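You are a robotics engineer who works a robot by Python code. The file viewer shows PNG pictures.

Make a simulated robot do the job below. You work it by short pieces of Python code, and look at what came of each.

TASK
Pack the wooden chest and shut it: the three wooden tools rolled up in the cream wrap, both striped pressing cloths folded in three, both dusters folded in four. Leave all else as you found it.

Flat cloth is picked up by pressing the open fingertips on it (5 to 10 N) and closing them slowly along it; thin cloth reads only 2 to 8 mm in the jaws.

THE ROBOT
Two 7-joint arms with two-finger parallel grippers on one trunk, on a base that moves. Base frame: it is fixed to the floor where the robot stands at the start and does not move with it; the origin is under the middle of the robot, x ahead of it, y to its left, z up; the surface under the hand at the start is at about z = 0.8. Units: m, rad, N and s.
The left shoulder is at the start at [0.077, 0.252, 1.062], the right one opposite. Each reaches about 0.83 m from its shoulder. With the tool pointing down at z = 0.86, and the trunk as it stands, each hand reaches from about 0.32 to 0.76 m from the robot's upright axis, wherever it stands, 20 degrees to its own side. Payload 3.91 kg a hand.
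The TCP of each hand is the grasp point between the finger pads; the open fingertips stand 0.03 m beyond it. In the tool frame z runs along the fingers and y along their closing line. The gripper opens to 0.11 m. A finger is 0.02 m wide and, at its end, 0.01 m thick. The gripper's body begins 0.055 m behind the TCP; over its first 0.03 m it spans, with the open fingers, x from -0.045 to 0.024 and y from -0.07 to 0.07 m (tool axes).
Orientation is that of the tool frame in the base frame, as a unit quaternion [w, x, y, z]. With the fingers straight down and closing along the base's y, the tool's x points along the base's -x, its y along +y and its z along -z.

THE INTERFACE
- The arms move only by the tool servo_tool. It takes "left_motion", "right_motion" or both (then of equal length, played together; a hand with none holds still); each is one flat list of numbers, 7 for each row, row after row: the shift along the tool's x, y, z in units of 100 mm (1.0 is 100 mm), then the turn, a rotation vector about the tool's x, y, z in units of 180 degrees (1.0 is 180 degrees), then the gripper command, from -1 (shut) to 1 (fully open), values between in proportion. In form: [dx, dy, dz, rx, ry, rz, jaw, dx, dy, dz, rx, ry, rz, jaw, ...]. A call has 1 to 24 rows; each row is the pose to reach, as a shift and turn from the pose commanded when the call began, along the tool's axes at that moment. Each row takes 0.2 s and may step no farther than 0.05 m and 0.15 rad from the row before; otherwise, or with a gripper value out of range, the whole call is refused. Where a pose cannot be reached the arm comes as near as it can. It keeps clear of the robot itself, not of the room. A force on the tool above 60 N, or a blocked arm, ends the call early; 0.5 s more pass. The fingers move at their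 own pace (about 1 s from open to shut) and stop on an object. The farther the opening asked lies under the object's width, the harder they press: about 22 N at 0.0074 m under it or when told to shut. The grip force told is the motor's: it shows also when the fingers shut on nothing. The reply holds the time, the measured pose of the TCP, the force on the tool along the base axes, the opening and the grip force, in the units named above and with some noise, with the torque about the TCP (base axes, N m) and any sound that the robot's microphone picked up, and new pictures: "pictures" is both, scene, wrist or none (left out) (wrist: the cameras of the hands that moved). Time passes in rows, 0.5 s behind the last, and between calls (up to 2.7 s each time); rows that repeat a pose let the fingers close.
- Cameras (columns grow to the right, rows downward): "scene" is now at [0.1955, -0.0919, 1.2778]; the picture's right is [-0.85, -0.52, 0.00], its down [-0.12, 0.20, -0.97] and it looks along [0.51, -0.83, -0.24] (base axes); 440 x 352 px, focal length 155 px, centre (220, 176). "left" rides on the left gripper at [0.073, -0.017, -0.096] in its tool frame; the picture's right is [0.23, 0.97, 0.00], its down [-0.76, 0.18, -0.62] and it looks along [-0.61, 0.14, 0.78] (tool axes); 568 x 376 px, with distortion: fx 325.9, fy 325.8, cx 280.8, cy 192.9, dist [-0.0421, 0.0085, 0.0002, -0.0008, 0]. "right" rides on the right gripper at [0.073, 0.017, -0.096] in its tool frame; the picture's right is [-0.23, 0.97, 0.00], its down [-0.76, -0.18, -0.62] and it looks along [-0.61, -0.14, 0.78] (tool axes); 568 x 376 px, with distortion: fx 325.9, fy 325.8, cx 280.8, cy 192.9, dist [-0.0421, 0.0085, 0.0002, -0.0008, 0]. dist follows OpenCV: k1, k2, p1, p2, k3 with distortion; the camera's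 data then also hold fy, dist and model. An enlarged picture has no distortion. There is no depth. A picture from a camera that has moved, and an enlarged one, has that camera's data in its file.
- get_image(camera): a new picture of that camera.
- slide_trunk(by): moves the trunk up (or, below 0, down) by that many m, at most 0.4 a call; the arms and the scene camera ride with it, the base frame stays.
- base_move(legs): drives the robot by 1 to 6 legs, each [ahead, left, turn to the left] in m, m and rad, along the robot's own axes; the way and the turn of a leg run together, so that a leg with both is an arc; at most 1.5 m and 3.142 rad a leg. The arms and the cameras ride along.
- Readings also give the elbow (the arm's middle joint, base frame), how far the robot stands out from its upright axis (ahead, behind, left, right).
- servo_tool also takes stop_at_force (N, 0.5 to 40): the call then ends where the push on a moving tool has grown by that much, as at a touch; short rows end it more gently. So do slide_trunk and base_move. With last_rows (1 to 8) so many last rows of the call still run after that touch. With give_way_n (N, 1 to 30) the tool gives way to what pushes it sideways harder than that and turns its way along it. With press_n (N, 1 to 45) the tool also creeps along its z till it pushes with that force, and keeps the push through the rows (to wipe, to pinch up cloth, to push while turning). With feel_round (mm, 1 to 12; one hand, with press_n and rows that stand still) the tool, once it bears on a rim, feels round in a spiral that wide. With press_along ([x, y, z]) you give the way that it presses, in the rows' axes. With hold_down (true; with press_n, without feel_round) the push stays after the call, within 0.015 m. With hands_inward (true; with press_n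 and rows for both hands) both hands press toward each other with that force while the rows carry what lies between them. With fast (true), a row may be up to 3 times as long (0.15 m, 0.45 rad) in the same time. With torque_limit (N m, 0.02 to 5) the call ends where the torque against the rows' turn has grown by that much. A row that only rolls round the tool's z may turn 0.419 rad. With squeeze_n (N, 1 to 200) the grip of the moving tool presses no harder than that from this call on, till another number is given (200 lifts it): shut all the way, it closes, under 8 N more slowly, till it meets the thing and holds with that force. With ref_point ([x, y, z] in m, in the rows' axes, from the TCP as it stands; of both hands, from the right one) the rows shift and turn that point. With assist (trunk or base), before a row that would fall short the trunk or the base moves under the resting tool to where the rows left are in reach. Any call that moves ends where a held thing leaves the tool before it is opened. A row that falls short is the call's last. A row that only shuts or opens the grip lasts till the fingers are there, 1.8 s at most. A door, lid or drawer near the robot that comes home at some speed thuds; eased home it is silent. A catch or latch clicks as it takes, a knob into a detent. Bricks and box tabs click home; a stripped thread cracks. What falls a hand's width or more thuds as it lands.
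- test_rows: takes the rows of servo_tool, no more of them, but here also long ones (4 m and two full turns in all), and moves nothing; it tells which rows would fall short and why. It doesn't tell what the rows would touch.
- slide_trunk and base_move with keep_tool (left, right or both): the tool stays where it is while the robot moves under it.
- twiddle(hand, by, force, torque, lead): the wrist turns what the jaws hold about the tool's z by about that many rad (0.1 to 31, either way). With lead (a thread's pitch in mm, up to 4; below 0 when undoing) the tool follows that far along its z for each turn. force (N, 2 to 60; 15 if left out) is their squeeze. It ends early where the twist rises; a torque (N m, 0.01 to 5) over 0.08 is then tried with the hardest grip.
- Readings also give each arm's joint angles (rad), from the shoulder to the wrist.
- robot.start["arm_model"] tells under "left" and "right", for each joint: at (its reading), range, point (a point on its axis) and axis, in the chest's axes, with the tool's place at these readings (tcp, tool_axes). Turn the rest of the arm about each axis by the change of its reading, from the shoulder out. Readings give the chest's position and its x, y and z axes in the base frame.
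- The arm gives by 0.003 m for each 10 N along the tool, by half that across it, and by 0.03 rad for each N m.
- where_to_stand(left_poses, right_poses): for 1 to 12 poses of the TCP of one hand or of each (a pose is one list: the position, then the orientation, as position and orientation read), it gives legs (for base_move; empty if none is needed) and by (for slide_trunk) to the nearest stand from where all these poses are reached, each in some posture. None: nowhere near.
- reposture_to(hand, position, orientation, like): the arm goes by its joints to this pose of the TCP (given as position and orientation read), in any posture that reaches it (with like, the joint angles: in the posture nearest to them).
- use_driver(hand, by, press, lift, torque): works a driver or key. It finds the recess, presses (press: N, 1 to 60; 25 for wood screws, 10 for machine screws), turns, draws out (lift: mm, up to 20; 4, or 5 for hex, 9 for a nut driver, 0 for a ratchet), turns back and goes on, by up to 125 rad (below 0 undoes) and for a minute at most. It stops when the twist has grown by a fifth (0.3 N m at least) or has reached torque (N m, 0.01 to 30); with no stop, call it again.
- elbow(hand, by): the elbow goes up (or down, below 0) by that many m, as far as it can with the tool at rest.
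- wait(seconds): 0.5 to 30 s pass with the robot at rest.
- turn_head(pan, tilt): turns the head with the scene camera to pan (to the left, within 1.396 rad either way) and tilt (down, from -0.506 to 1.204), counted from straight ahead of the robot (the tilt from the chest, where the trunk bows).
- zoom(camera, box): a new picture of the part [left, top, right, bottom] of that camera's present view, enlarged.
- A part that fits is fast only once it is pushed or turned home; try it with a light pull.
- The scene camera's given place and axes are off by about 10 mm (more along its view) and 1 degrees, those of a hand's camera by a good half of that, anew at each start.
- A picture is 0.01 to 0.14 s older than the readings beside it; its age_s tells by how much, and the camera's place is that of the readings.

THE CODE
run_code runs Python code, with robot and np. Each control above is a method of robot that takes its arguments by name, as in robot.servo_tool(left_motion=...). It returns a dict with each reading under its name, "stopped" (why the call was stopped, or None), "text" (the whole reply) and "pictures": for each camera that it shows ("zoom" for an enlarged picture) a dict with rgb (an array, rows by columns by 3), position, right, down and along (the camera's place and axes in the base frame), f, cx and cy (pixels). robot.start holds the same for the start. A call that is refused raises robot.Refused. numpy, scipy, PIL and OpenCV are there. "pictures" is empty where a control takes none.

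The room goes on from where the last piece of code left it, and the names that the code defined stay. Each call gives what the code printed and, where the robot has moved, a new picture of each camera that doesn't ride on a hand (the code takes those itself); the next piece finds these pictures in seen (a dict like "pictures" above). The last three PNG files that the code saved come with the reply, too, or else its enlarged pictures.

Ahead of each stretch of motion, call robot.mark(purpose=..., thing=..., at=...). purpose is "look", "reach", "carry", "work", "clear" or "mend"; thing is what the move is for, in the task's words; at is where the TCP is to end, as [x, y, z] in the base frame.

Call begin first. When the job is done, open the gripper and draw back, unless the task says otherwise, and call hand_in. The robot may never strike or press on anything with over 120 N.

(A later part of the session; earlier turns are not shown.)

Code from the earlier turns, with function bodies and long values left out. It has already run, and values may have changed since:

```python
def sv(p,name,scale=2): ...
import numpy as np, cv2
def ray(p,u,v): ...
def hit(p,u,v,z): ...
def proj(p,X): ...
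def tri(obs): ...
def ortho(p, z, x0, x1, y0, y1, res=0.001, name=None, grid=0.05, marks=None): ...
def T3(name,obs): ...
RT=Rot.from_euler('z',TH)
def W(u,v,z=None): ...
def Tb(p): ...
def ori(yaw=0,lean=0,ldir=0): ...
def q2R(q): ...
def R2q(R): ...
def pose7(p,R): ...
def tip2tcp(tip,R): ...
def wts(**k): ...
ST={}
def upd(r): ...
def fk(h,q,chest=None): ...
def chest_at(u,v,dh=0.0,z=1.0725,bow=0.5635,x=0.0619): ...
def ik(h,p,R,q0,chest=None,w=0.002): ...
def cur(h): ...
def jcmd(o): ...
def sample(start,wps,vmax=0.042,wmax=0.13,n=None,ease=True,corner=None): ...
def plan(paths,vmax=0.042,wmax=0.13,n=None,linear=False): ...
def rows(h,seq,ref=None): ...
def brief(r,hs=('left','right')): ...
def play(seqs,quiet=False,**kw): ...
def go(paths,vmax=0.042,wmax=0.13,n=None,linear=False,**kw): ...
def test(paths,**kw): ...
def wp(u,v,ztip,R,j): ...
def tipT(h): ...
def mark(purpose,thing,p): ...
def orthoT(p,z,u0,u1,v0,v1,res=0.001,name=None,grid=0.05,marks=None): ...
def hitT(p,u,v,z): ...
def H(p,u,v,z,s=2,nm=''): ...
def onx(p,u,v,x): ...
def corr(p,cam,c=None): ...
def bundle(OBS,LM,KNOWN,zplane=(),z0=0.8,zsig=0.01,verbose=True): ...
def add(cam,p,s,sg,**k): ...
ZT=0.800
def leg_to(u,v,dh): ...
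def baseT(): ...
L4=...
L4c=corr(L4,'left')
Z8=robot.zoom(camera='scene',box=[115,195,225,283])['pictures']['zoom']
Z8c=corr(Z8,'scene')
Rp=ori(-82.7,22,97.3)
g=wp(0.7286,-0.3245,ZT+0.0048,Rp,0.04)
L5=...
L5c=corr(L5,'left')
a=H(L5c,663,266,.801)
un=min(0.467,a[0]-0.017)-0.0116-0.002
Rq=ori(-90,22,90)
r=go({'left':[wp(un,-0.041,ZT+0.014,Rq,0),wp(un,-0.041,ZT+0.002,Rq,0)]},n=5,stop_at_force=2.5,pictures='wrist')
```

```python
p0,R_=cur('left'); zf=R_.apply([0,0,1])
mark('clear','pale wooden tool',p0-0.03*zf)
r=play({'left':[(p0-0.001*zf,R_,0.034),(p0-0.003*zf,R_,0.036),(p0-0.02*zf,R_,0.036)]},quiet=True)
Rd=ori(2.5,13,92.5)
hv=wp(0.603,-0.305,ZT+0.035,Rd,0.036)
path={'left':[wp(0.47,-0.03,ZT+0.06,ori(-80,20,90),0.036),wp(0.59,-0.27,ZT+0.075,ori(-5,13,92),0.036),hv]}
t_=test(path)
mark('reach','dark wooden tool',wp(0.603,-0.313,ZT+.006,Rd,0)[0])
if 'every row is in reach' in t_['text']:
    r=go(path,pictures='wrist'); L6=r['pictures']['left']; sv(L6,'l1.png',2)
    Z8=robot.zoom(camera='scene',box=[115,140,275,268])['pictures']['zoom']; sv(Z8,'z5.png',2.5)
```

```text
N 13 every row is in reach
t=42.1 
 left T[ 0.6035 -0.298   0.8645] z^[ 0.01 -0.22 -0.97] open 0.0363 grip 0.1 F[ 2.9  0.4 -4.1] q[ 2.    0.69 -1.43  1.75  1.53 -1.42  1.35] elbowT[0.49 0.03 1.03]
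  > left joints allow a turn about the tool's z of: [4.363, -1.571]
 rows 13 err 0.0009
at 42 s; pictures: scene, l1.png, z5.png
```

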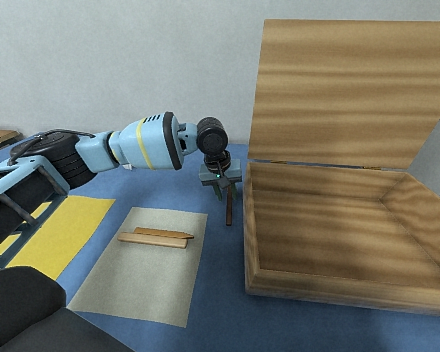

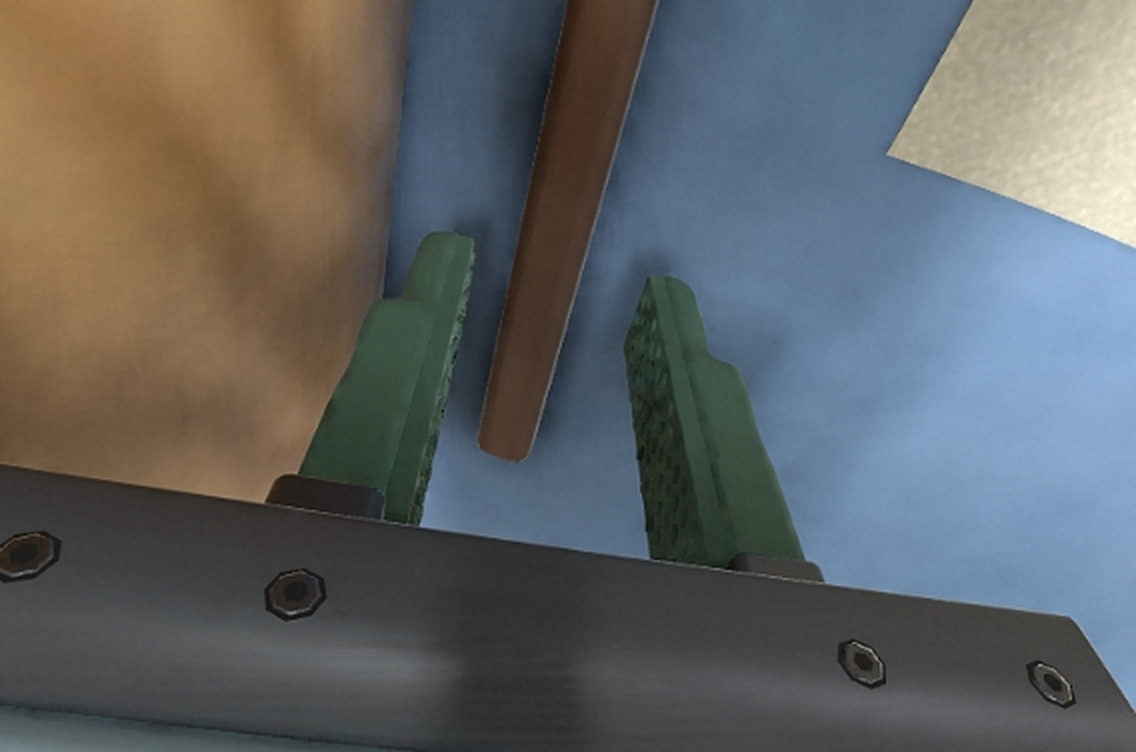

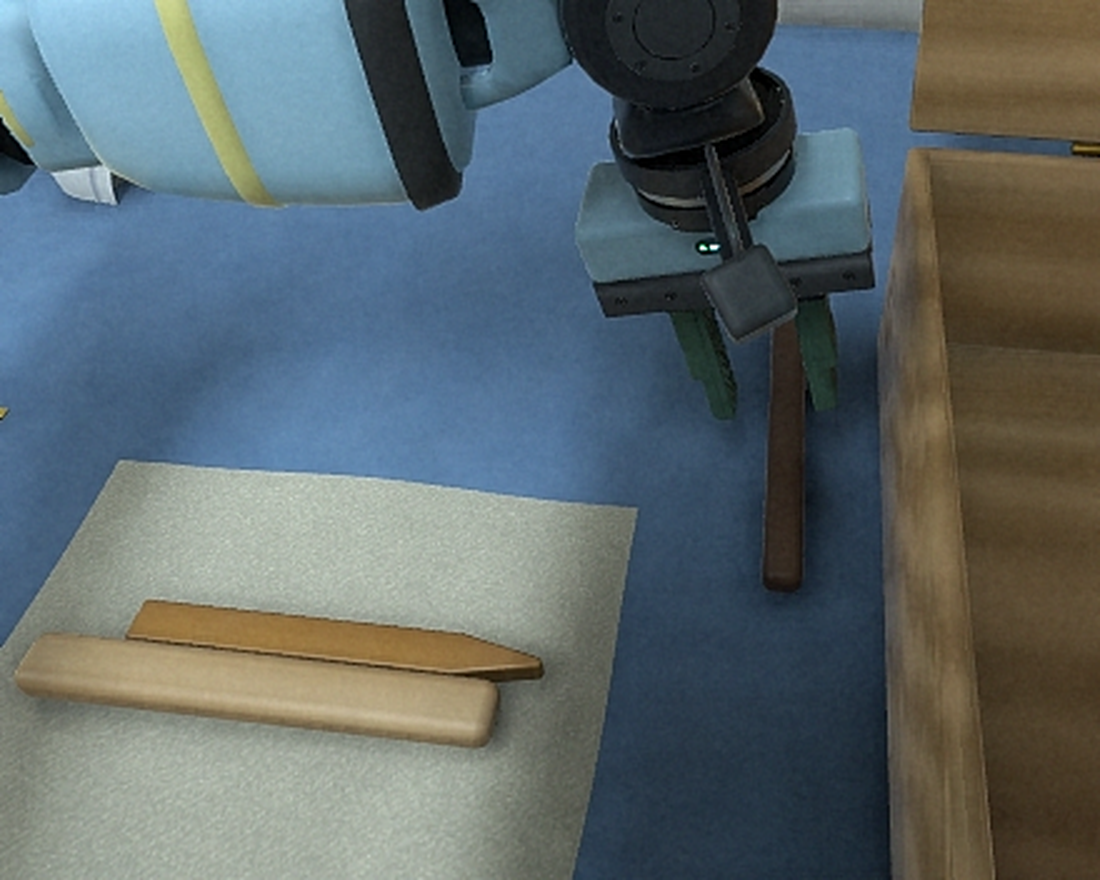

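```python
L6c=corr(L6,'left')
a=[H(L6c,u,v,z) for u,v,z in [(568,0,.806),(660,0,.806),(478,440,.807),(531,448,.807),(410,0,.8),(385,290,.8)]]
c1=(a[0]+a[1])/2; c2=(a[2]+a[3])/2; vv=np.interp(0.603,[c1[0],c2[0]],[c1[1],c2[1]]); print(vv)
vv=vv-0.0005
r=go({'left':[wp(0.603,vv+0.002,ZT+0.016,Rd,0.032),wp(0.603,vv,ZT+0.0068,Rd,0.032)]},n=5,stop_at_force=5)
if not r['stopped']:
    r=play({'left':[wp(0.603,vv,ZT+0.0062,Rd,0.022),wp(0.603,vv,ZT+0.0052,Rd,0.0),wp(0.603,vv,ZT+0.0052,Rd,0.0)]},pictures='wrist')
    sv(r['pictures']['left'],'l1.png',2)
```

```text
[ 0.553  -0.3224  0.806 ]
 [ 0.5474 -0.304   0.806 ]
 [ 0.6818 -0.3167  0.807 ]
 [ 0.677  -0.2995  0.807 ]
 [ 0.5644 -0.3591  0.8   ]
 [ 0.6433 -0.3566  0.8   ]
-0.3111174129737177
t=43.8 
 left T[ 0.6027 -0.3056  0.8362] z^[ 0.01 -0.22 -0.97] open 0.0329 grip 0.1 F[-0.1  0.1  0.2] q[ 1.97  0.67 -1.47  1.73  1.49 -1.37  1.35] elbowT[0.49 0.03 1.02]
  > left joints allow a turn about the tool's z of: [4.363, -1.571]
 rows 5 err 0.0007
t=44.5 
 left T[ 0.6028 -0.3043  0.8371] z^[ 0.01 -0.23 -0.97] open 0.0179 grip 21.7 F[-0.3  0.9  4.3] q[ 1.97  0.67 -1.46  1.73  1.5  -1.37  1.35] elbowT[0.49 0.03 1.02]
  > left joints allow a turn about the tool's z of: [4.363, -1.571]
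 rows 3 err 0.0027
at 45 s; pictures: scene, l1.png
```

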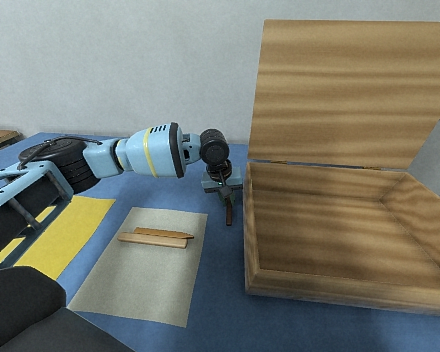

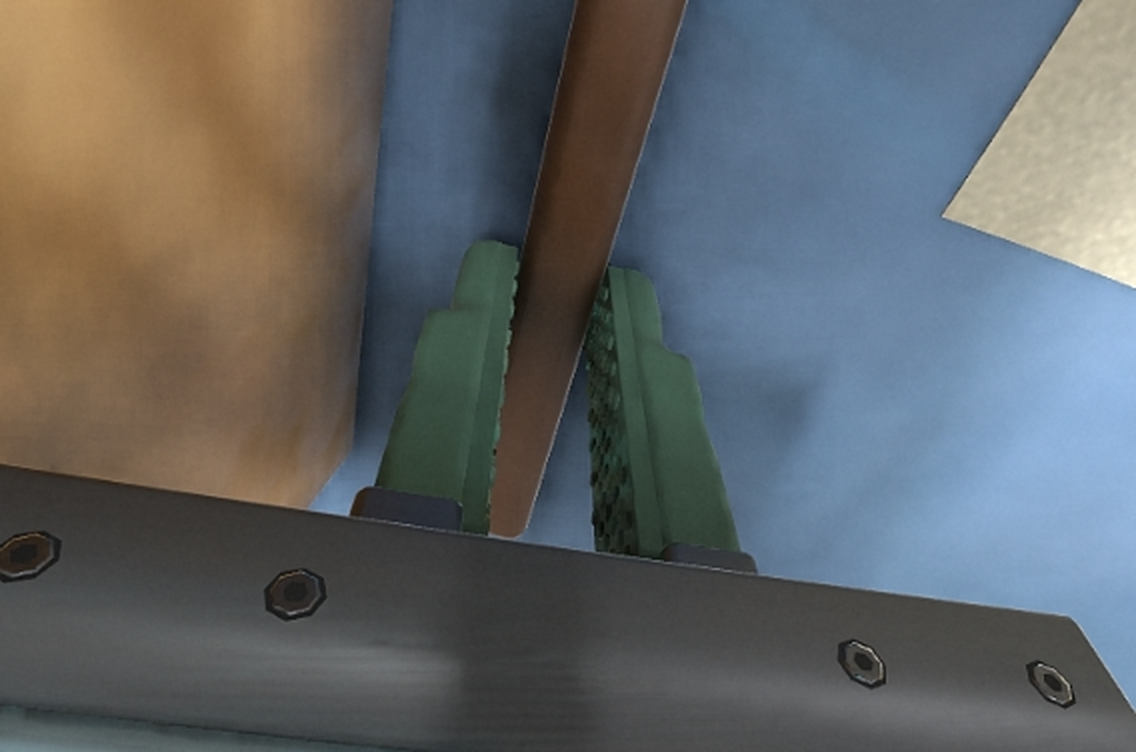

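```python
Rv=ori(-90)
mark('carry','dark wooden tool',wp(0.474,-0.128,ZT+.016,Rv,0)[0])
r=go({'left':[wp(0.602,-0.300,ZT+0.028,Rd,0),wp(0.57,-0.22,ZT+0.06,ori(-20,8,92),0),wp(0.48,-0.13,ZT+0.06,ori(-85),0),wp(0.4735,-0.128,ZT+0.034,Rv,0)]},pictures='wrist')
L7=r['pictures']['left']; sv(L7,'l1.png',2)
Z8=robot.zoom(camera='scene',box=[105,185,225,281])['pictures']['zoom']; sv(Z8,'z5.png',2.5)
```

```text
t=47.8 
 left T[ 0.4728 -0.1282  0.8624] z^[ 0.  0. -1.] open 0.0173 grip 21.6 F[-2.9  0.8  4.3] q[ 2.    1.19 -1.46  2.37  1.53 -1.6  -0.14] elbowT[0.4  0.17 1.05]
  > left joints allow a turn about the tool's z of: [2.793, -3.142]
 rows 14 err 0.0017
at 48 s; pictures: scene, l1.png, z5.png
```

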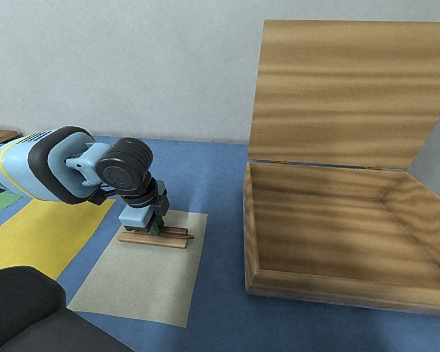

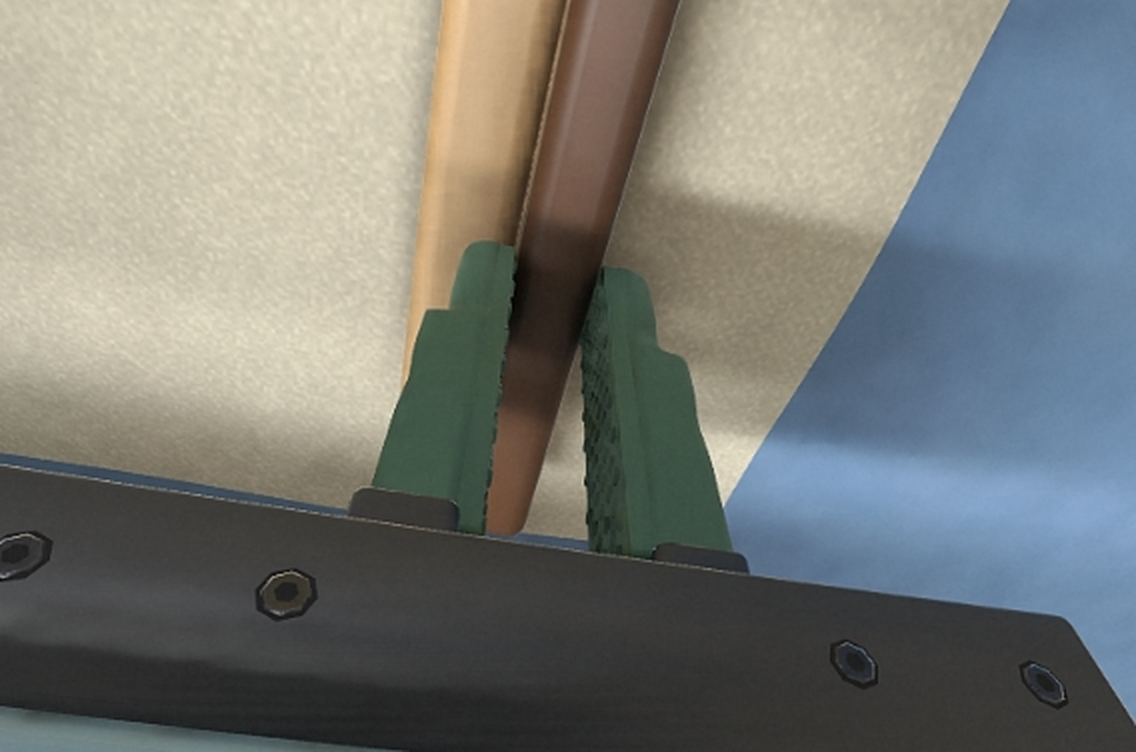

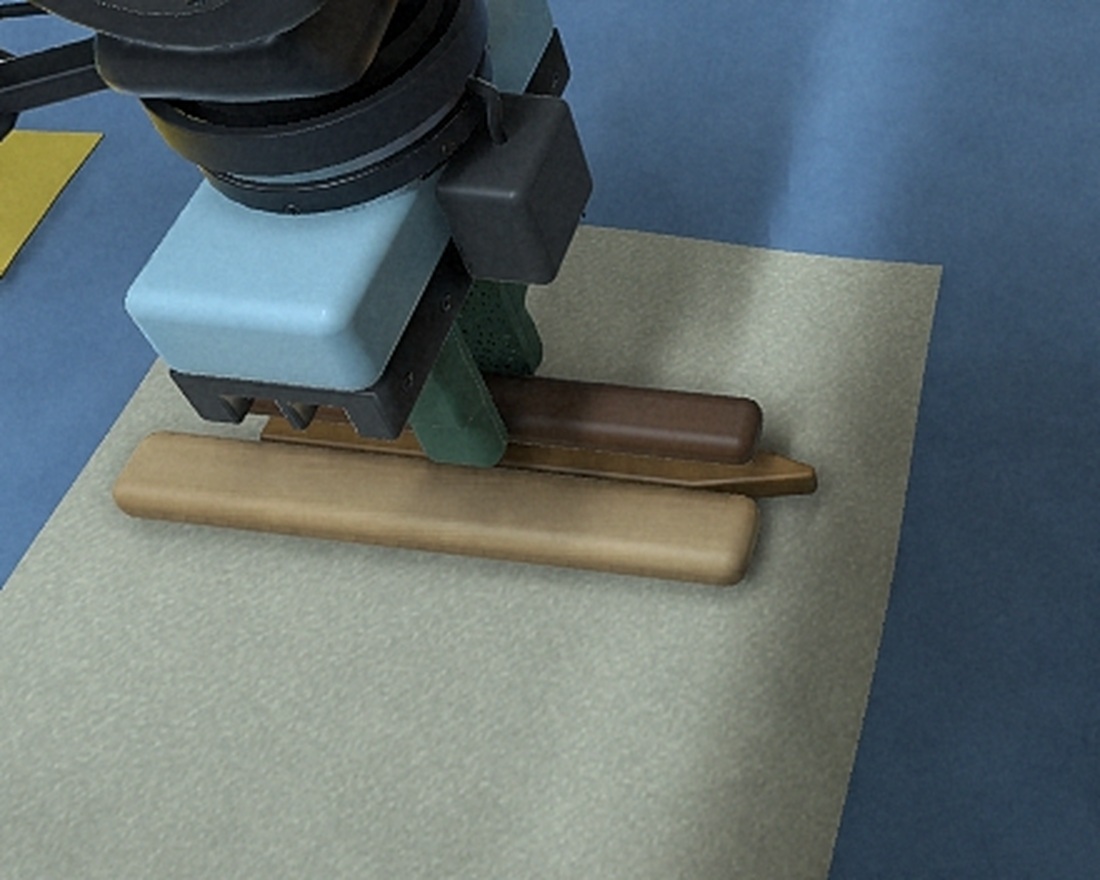

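```python
r=go({'left':[wp(0.4738,-0.128,ZT+0.022,Rv,0),wp(0.4738,-0.128,ZT+0.009,Rv,0)]},n=5,stop_at_force=2.0)
print(tipT('left'))
p0,R_=cur('left')
mark('clear','dark wooden tool',wp(0.50,-0.05,ZT+0.10,Rv,0)[0])
r=play({'left':[(p0+[0,0,0.0005],R_,0.03),(p0+[0,0,0.002],R_,0.03),(p0+[0,0,0.02],R_,0.03),wp(0.485,-0.11,ZT+0.07,Rv,0.03),wp(0.505,-0.08,ZT+0.09,Rv,0.03),wp(0.53,-0.045,ZT+0.10,Rv,0.03)]},pictures='wrist')
sv(r['pictures']['left'],'l1.png',2)
Z8=robot.zoom(camera='scene',box=[105,185,225,281])['pictures']['zoom']; sv(Z8,'z5.png',2.5)
ch=chest_at(-0.07,-0.125,0)
w=wp(0.45,-0.26,ZT+0.24,ori(90),0.03)
qR,e=ik('right',w[0],w[1],np.array([2.3,0.8,-1.6,1.5,1.6,-1.5,-0.6]),ch); print(qR.round(2),e)
q0=np.array(ST['right_joint angles'])
for s_ in np.linspace(0,1,8):
    a,b,pts=fk('right',q0+(qR-q0)*s_,ch); print(Tb(a).round(2),Tb(pts[3]).round(2),Tb(pts[5]).round(2))
```

```text
t=49.2 
 left T[ 0.474  -0.1288  0.85  ] z^[ 0.  0. -1.] open 0.0169 grip 22.1 F[ 0.2 -0.2  0.8] q[ 1.97  1.19 -1.47  2.36  1.49 -1.58 -0.14] elbowT[0.4  0.17 1.04]
 STOPPED: stopped in row 4 (left hand): the force on the tool changed by as much as was asked; the commanded pose now lies on the row's line, as far along as the tool got
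  > left joints allow a turn about the tool's z of: [2.793, -3.142]
  > stopped in row 4 (left hand): the force on the tool changed by as much as was asked; the commanded pose now lies on the row's line, as far along as the tool got
 rows 5 err 0.0110
[ 0.47404965 -0.12873645  0.82000024]
t=51.2 
 left T[ 0.531  -0.0439  0.9307] z^[-0.01 -0.   -1.  ] open 0.0300 grip 0.1 F[ 0.1 -0.1 -0.1] q[ 2.08  1.36 -1.32  2.14  1.68 -1.75 -0.52] elbowT[0.36 0.2  1.06]
  > left joints allow a turn about the tool's z of: [2.443, -3.491]
 rows 6 err 0.0017
[ 2.51  0.51 -1.51  1.56  1.91 -1.81 -0.47] 1.1036680778077758e-05
[ 0.2  -0.46  1.31] [-0.05 -0.55  1.34] [ 0.2  -0.46  1.5 ]
[ 0.25 -0.48  1.35] [-0.07 -0.63  1.26] [ 0.17 -0.62  1.46]
[ 0.3  -0.58  1.41] [-0.06 -0.68  1.17] [ 0.18 -0.72  1.36]
[ 0.39 -0.69  1.39] [ 0.   -0.71  1.1 ] [ 0.26 -0.75  1.27]
[ 0.53 -0.68  1.29] [ 0.09 -0.7   1.06] [ 0.36 -0.69  1.22]
[ 0.62 -0.52  1.18] [ 0.18 -0.66  1.06] [ 0.44 -0.57  1.21]
[ 0.57 -0.34  1.1 ] [ 0.26 -0.6   1.11] [ 0.47 -0.42  1.24]
[ 0.45 -0.26  1.07] [ 0.29 -0.51  1.18] [ 0.45 -0.26  1.26]
at 51 s; pictures: scene, l1.png, z5.png
```

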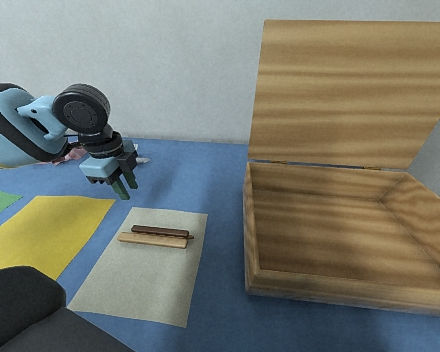

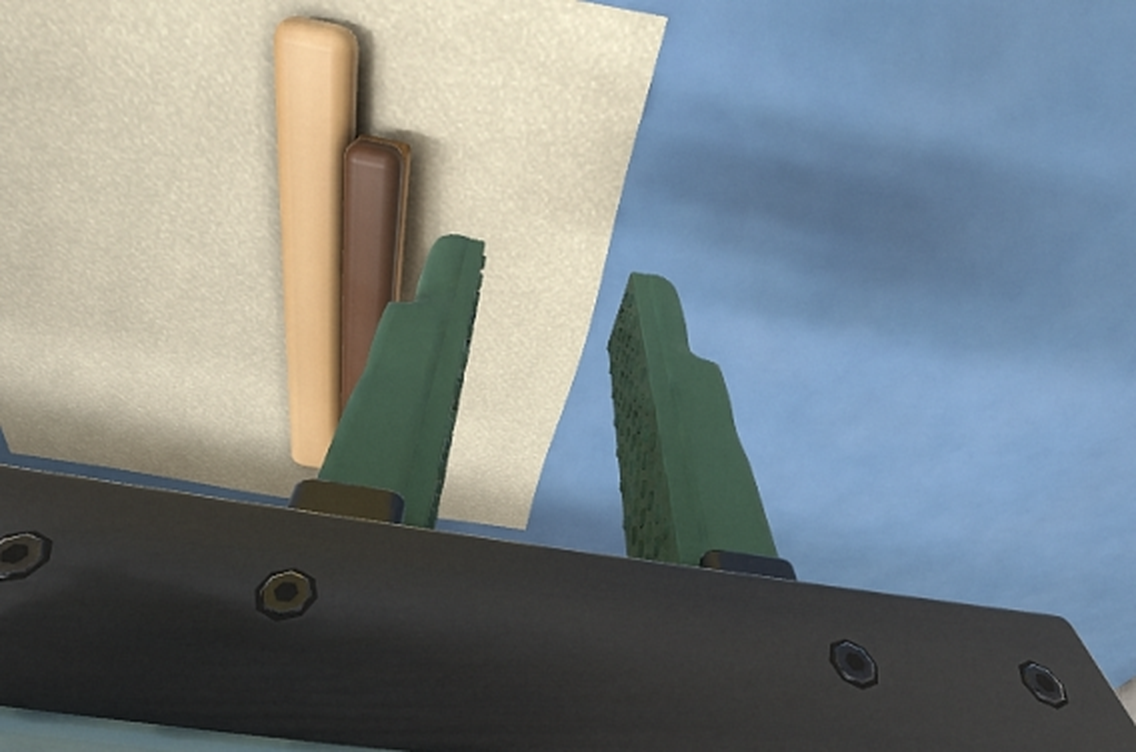

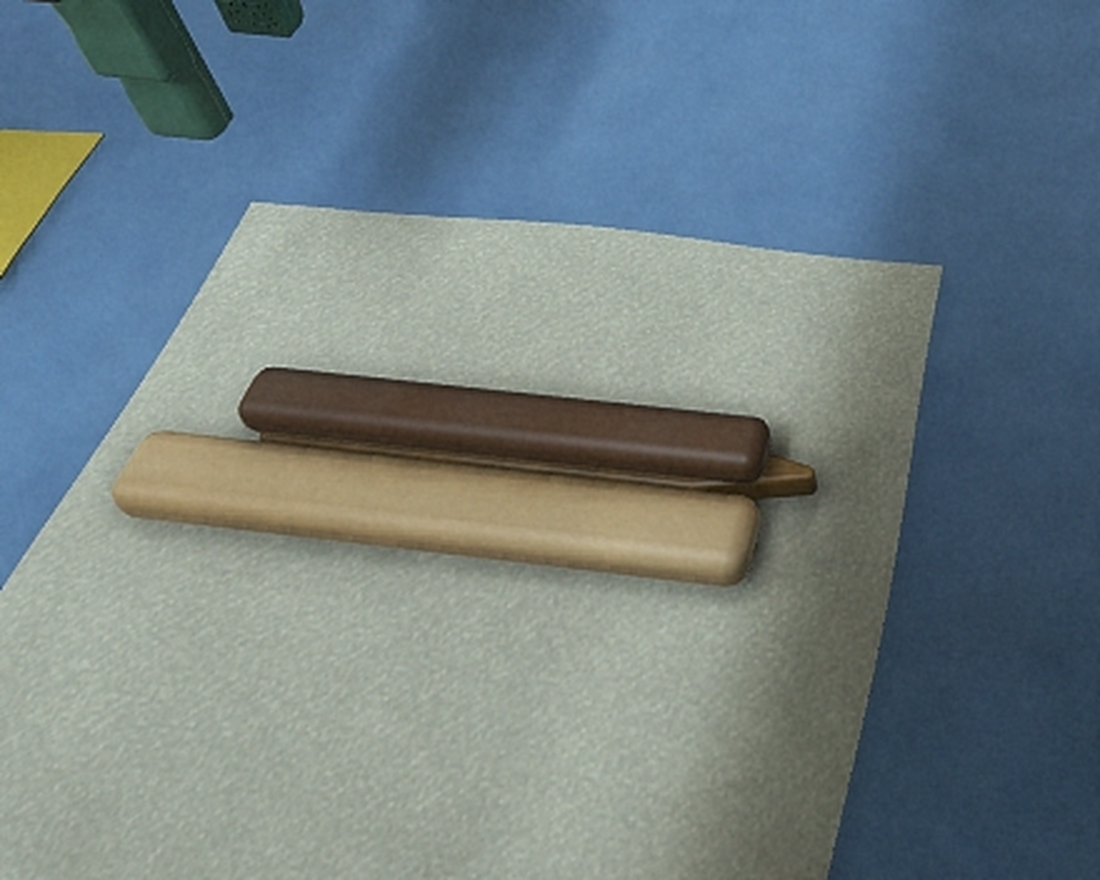

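```python
mark('reach','cream wrap',wp(0.535,-0.03,ZT,Rv,0)[0])
r=upd(robot.base_move(legs=[leg_to(-0.07,-0.125,0)],keep_tool='left')); brief(r); print(baseT(),ST['stands out'])
w=wp(0.37,-0.28,ZT+0.24,ori(80),0.03)
qR,e=ik('right',w[0],w[1],np.array([2.3,0.8,-1.6,1.8,1.6,-1.5,-0.3])); print(qR.round(2),e)
q0=np.array(ST['right_joint angles'])
for s_ in np.linspace(0,1,8):
    a,b,pts=fk('right',q0+(qR-q0)*s_); print(Tb(a).round(2),Tb(pts[3]).round(2),Tb(pts[5]).round(2))
try:
    r=upd(robot.reposture_to(hand='right',position=[float(x) for x in w[0]],orientation=R2q(w[1]),like=[float(x) for x in qR])); brief(r)
except robot.Refused as e: print('refused',e)
r=upd(robot.turn_head(pan=0.0,tilt=0.72))
```

```text
t=56.0 
 left T[ 0.5344 -0.0503  0.93  ] z^[-0.01 -0.   -1.  ] open 0.0300 grip 0.0 F[-0.   0.2  0.6] q[ 2.16  0.28 -1.44  1.26  1.56 -1.72 -0.59] elbowT[0.34 0.19 1.08]
 right T[ 0.2037 -0.4606  1.3116] z^[ 0.01  0.   -1.  ] open 0.1100 grip 0.0 F[-0.  -0.3 -0.1] q[ 0.85  2.56  0.4   1.61 -0.43  2.01 -2.74] elbowT[-0.05 -0.55  1.34]
(array([-0.066, -0.125]), -0.6) [0.66, 0.31, 0.38, 0.5]
[ 2.56  0.65 -1.48  1.89  2.01 -1.78 -0.1 ] 1.1587301140047929e-05
[ 0.2  -0.46  1.31] [-0.05 -0.55  1.34] [ 0.2  -0.46  1.5 ]
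[ 0.24 -0.47  1.34] [-0.08 -0.63  1.27] [ 0.16 -0.6   1.45]
[ 0.28 -0.54  1.41] [-0.07 -0.68  1.18] [ 0.17 -0.69  1.37]
[ 0.36 -0.63  1.41] [-0.02 -0.71  1.11] [ 0.23 -0.71  1.29]
[ 0.48 -0.63  1.33] [ 0.06 -0.71  1.07] [ 0.31 -0.66  1.24]
[ 0.55 -0.48  1.22] [ 0.15 -0.68  1.07] [ 0.38 -0.55  1.24]
[ 0.49 -0.32  1.12] [ 0.22 -0.63  1.11] [ 0.4  -0.42  1.25]
[ 0.37 -0.28  1.07] [ 0.26 -0.56  1.18] [ 0.37 -0.28  1.26]
t=62.9 
 left T[ 0.5339 -0.0495  0.9299] z^[-0.01 -0.   -1.  ] open 0.0300 grip 0.1 F[-0.1 -0.   0.6] q[ 2.16  0.28 -1.44  1.26  1.56 -1.72 -0.59] elbowT[0.34 0.19 1.08]
 right T[ 0.3698 -0.28    1.0699] z^[-0.  0. -1.] open 0.1100 grip 0.1 F[ 0.2 -0.4 -0.3] q[ 2.57  0.65 -1.49  1.89  2.02 -1.78 -0.11] elbowT[ 0.26 -0.56  1.19]
at 64 s; pictures: scene
```

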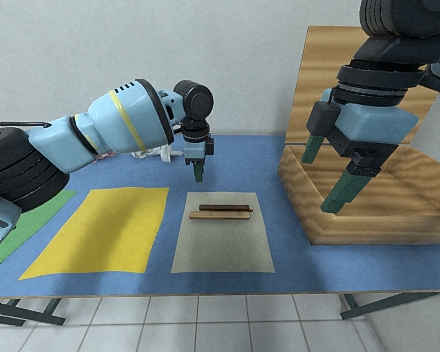

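```python
RL=ori(-90); RR=ori(90)
path={'left':[wp(0.534,-0.035,ZT+0.07,RL,0.03),wp(0.534,-0.03,ZT+0.025,RL,0.03)],'right':[wp(0.52,-0.225,ZT+0.09,RR,0.04),wp(0.534,-0.22,ZT+0.025,RR,0.03)]}
t_=test(path)
r=go(path,pictures='both')
L8=r['pictures']['left']; R8=r['pictures']['right']; sv(L8,'l1.png',2); sv(R8,'r1.png',2); S8=r['pictures']['scene']; sv(S8,'s0.png',3)
```

```text
N 7 every row is in reach
t=66.0 
 left T[ 0.5343 -0.0298  0.8548] z^[ 0. -0. -1.] open 0.0300 grip 0.1 F[-0.4  0.1  0.7] q[ 2.04  0.35 -1.48  1.31  1.47 -1.61 -0.6 ] elbowT[0.34 0.21 1.04]
 right T[ 0.5351 -0.2214  0.8549] z^[ 0. -0. -1.] open 0.0302 grip 0.1 F[ 0.3 -0.8 -0.7] q[ 2.17  0.3  -1.7   1.28  1.64 -1.47 -0.61] elbowT[ 0.33 -0.45  1.07]
  > left joints allow a turn about the tool's z of: [2.269, -3.665]
  > right joints allow a turn about the tool's z of: [3.665, -2.269]
 rows 7 err 0.0018
at 66 s; pictures: scene, l1.png, r1.png, s0.png
```

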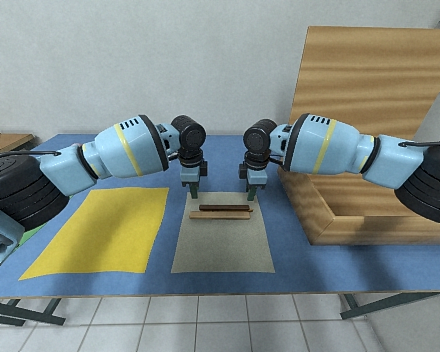

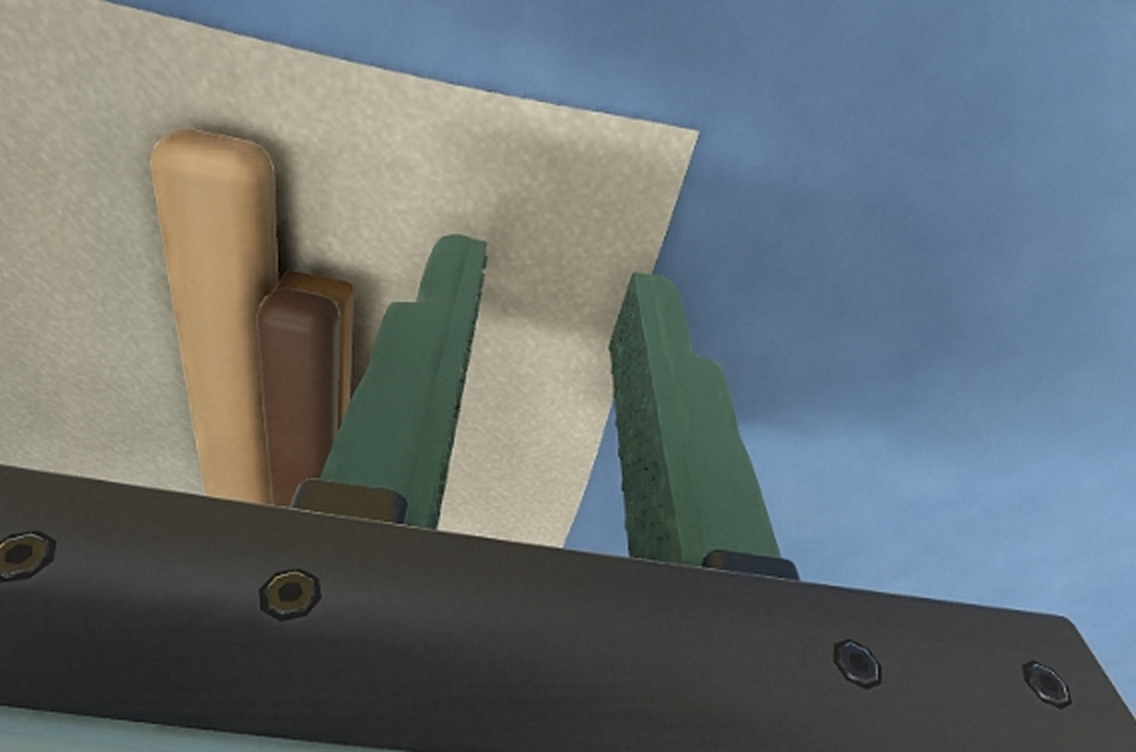

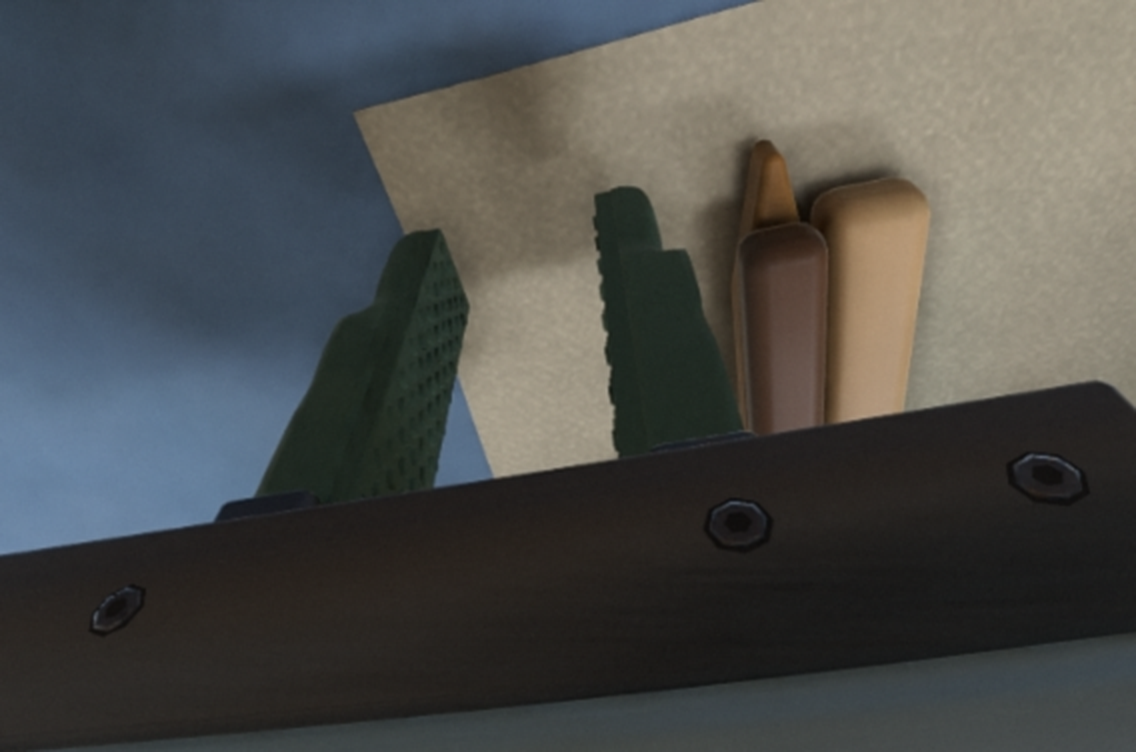

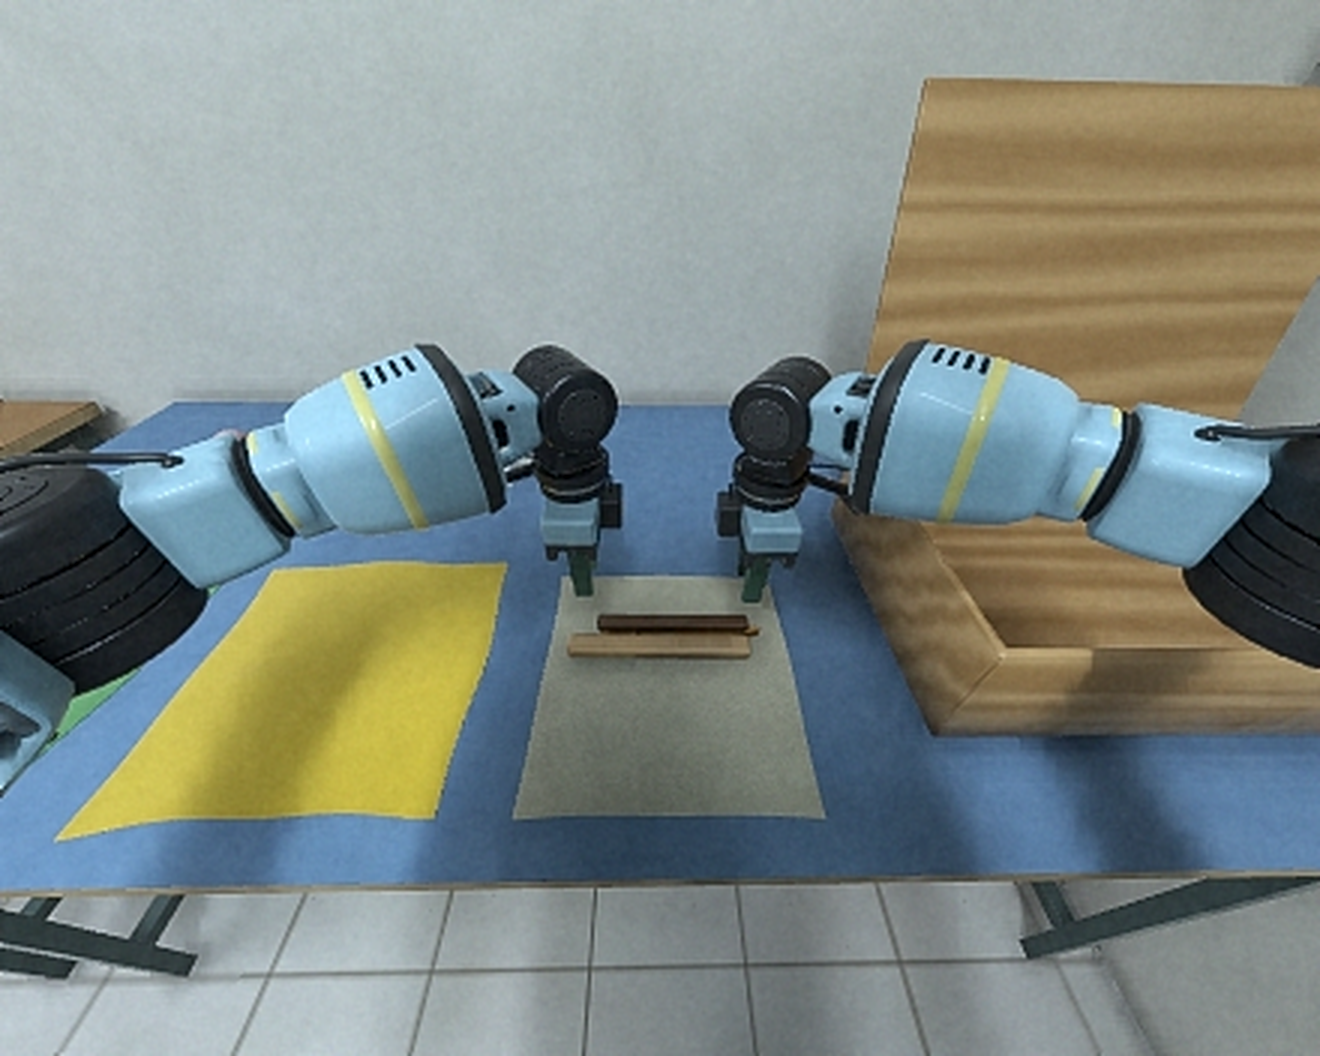

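```python
L8c=corr(L8,'left'); R8c=corr(R8,'right')
a=H(L8c,699,130,.8005); b=H(R8c,354,113,.8005); H(R8c,764,141,.801); H(R8c,865,180,.801); H(L8c,210,130,.801)
print(tipT('left'),tipT('right'))
def pinch(spec,op=0.03,f=6,nclose=7,nstill=3,**kw):
    """spec: hand -> (tip target (u,v), R, shift(u,v) during closing)"""
    seq={}
    for h,(t,R,sh) in spec.items():
        z=tipT(h)[2]
        s=[wp(t[0],t[1],z,R,op)]*nstill
        for i in range(1,nclose+1):
            k=i/nclose; s.append(wp(t[0]+sh[0]*k,t[1]+sh[1]*k,z,R,op*(1-k)))
        s.append(s[-1]); seq[h]=s
    return play(seq,press_n=f,**kw)
uL=a[0]-0.022; uR=b[0]-0.022; vL=a[1]-0.028; vR=b[1]+0.028
print(uL,vL,uR,vR)
r=go({'left':[wp(uL,vL,ZT+0.006,RL,0.03)],'right':[wp(uR,vR,ZT+0.007,RR,0.03)]},n=2)
r=pinch({'left':((uL,vL),RL,(-0.013,0)),'right':((uR,vR),RR,(-0.013,0))},nstill=4,pictures='wrist')
sv(r['pictures']['left'],'l1.png',2); sv(r['pictures']['right'],'r1.png',2)
```

```text
[0.5603 0.0043 0.8005]
 [ 0.5685 -0.2518  0.8005]
 [ 0.4823 -0.2255  0.801 ]
 [ 0.4597 -0.2113  0.801 ]
 [ 0.4535 -0.0197  0.801 ]
[ 0.53435378 -0.02992305  0.82480012] [ 0.53519997 -0.22146639  0.82490024]
0.5383314392263903 -0.02367117000677928 0.5465090781404032 -0.22378376574409312
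t=66.8 
 left T[ 0.5378 -0.0248  0.8365] z^[-0.  0. -1.] open 0.0300 grip 0.0 F[-0.4 -0.1  0.7] q[ 2.01  0.35 -1.48  1.3   1.45 -1.58 -0.62] elbowT[0.33 0.21 1.03]
 right T[ 0.5455 -0.224   0.8367] z^[ 0. -0. -1.] open 0.0302 grip 0.2 F[ 0.  -0.2 -0.4] q[ 2.14  0.29 -1.7   1.22  1.62 -1.45 -0.66] elbowT[ 0.34 -0.45  1.06]
  > left joints allow a turn about the tool's z of: [2.269, -3.665]
  > right joints allow a turn about the tool's z of: [3.665, -2.269]
 rows 2 err 0.0014
t=69.4 
 left T[ 0.5265 -0.0233  0.8312] z^[ 0. -0. -1.] open 0.0067 grip 14.7 F[ 2.1 -0.7  5.3] q[ 2.    0.38 -1.48  1.36  1.44 -1.58 -0.58] elbowT[0.33 0.22 1.02]
 right T[ 0.535  -0.2228  0.836 ] z^[ 0. -0. -1.] open 0.0023 grip 3.0 F[3.3 0.9 6.5] q[ 2.14  0.3  -1.7   1.27  1.61 -1.45 -0.62] elbowT[ 0.33 -0.45  1.06]
  > left joints allow a turn about the tool's z of: [2.443, -3.665]
  > right joints allow a turn about the tool's z of: [3.665, -2.269]
 rows 12 err 0.0054
at 69 s; pictures: scene, l1.png, r1.png
```

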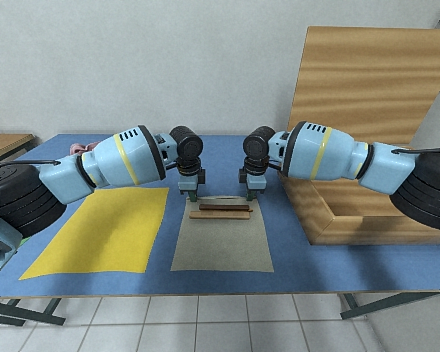

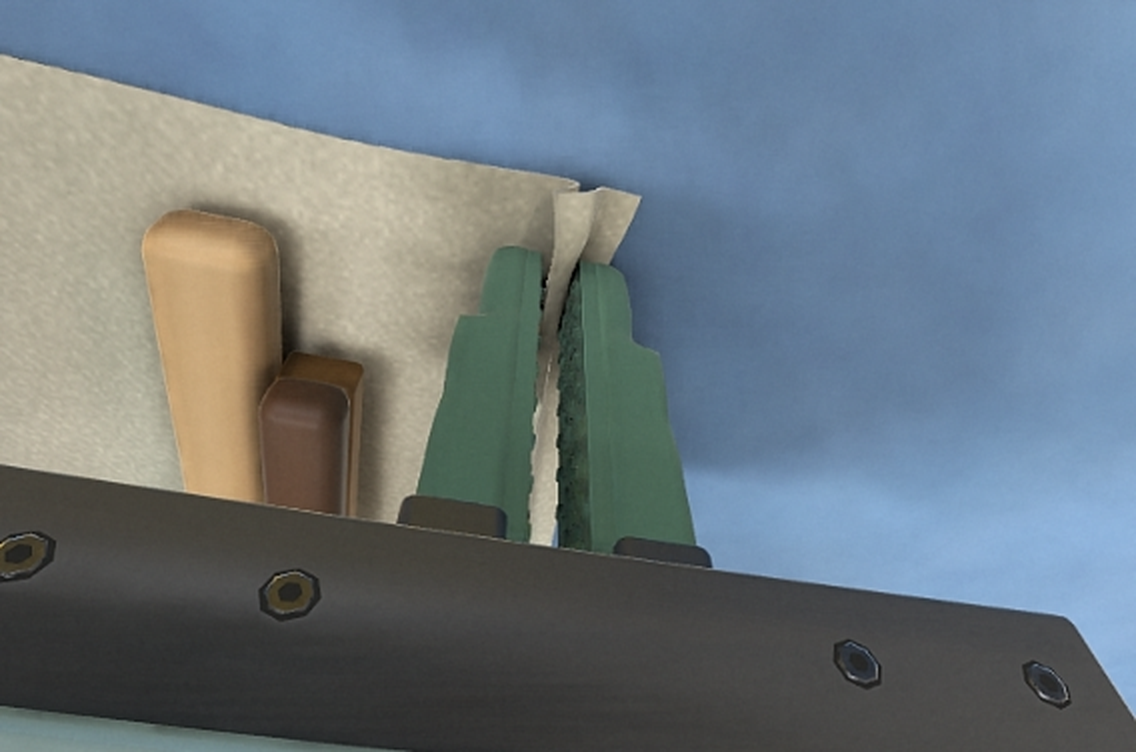

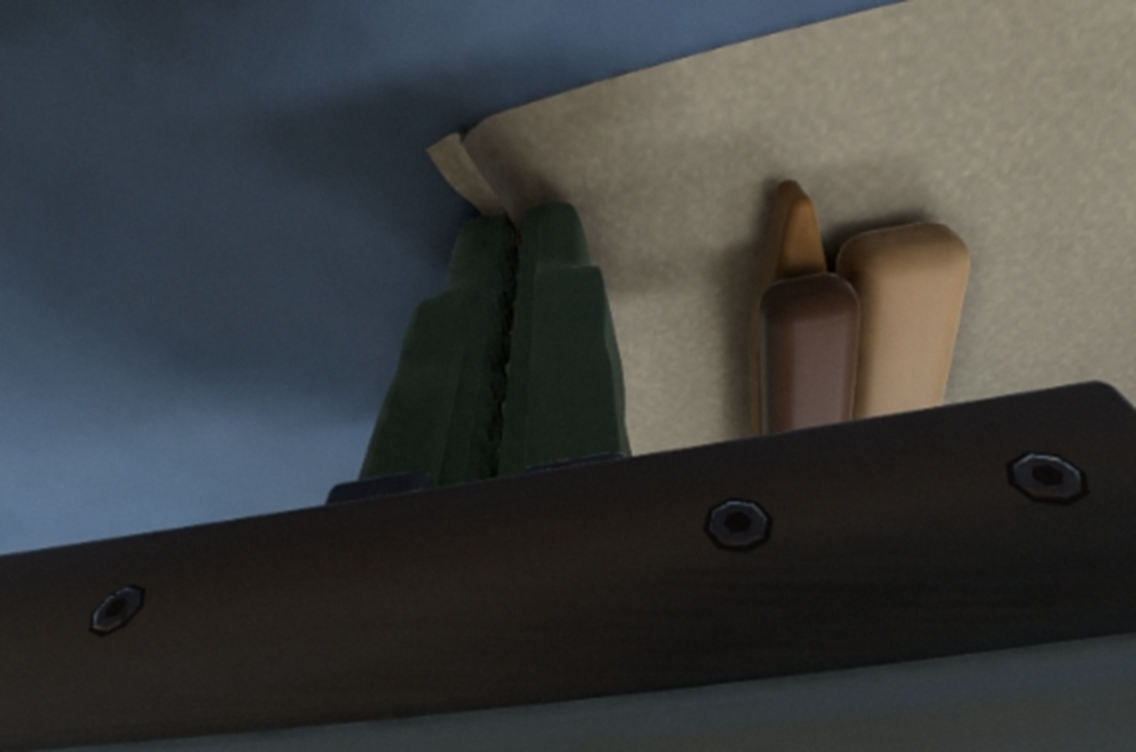

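```python
def zm(cam,box,name,s=2,gain=1.0):
    z=robot.zoom(camera=cam,box=[int(b) for b in box])['pictures']['zoom']
    zz=dict(z); zz['rgb']=np.clip(z['rgb'].astype(float)*gain,0,255).astype(np.uint8); sv(zz,name,s); return corr(z,cam)
zm('left',[230,70,350,170],'l1.png'); zm('right',[190,45,310,145],'r1.png',gain=1.8); zm('scene',[175,165,275,245],'z5.png',2.5)
print(ST['right_opening'],ST['right_finger_force'])
```

```text
0.0023 3.0
at 69 s; pictures: l1.png, r1.png, z5.png
```

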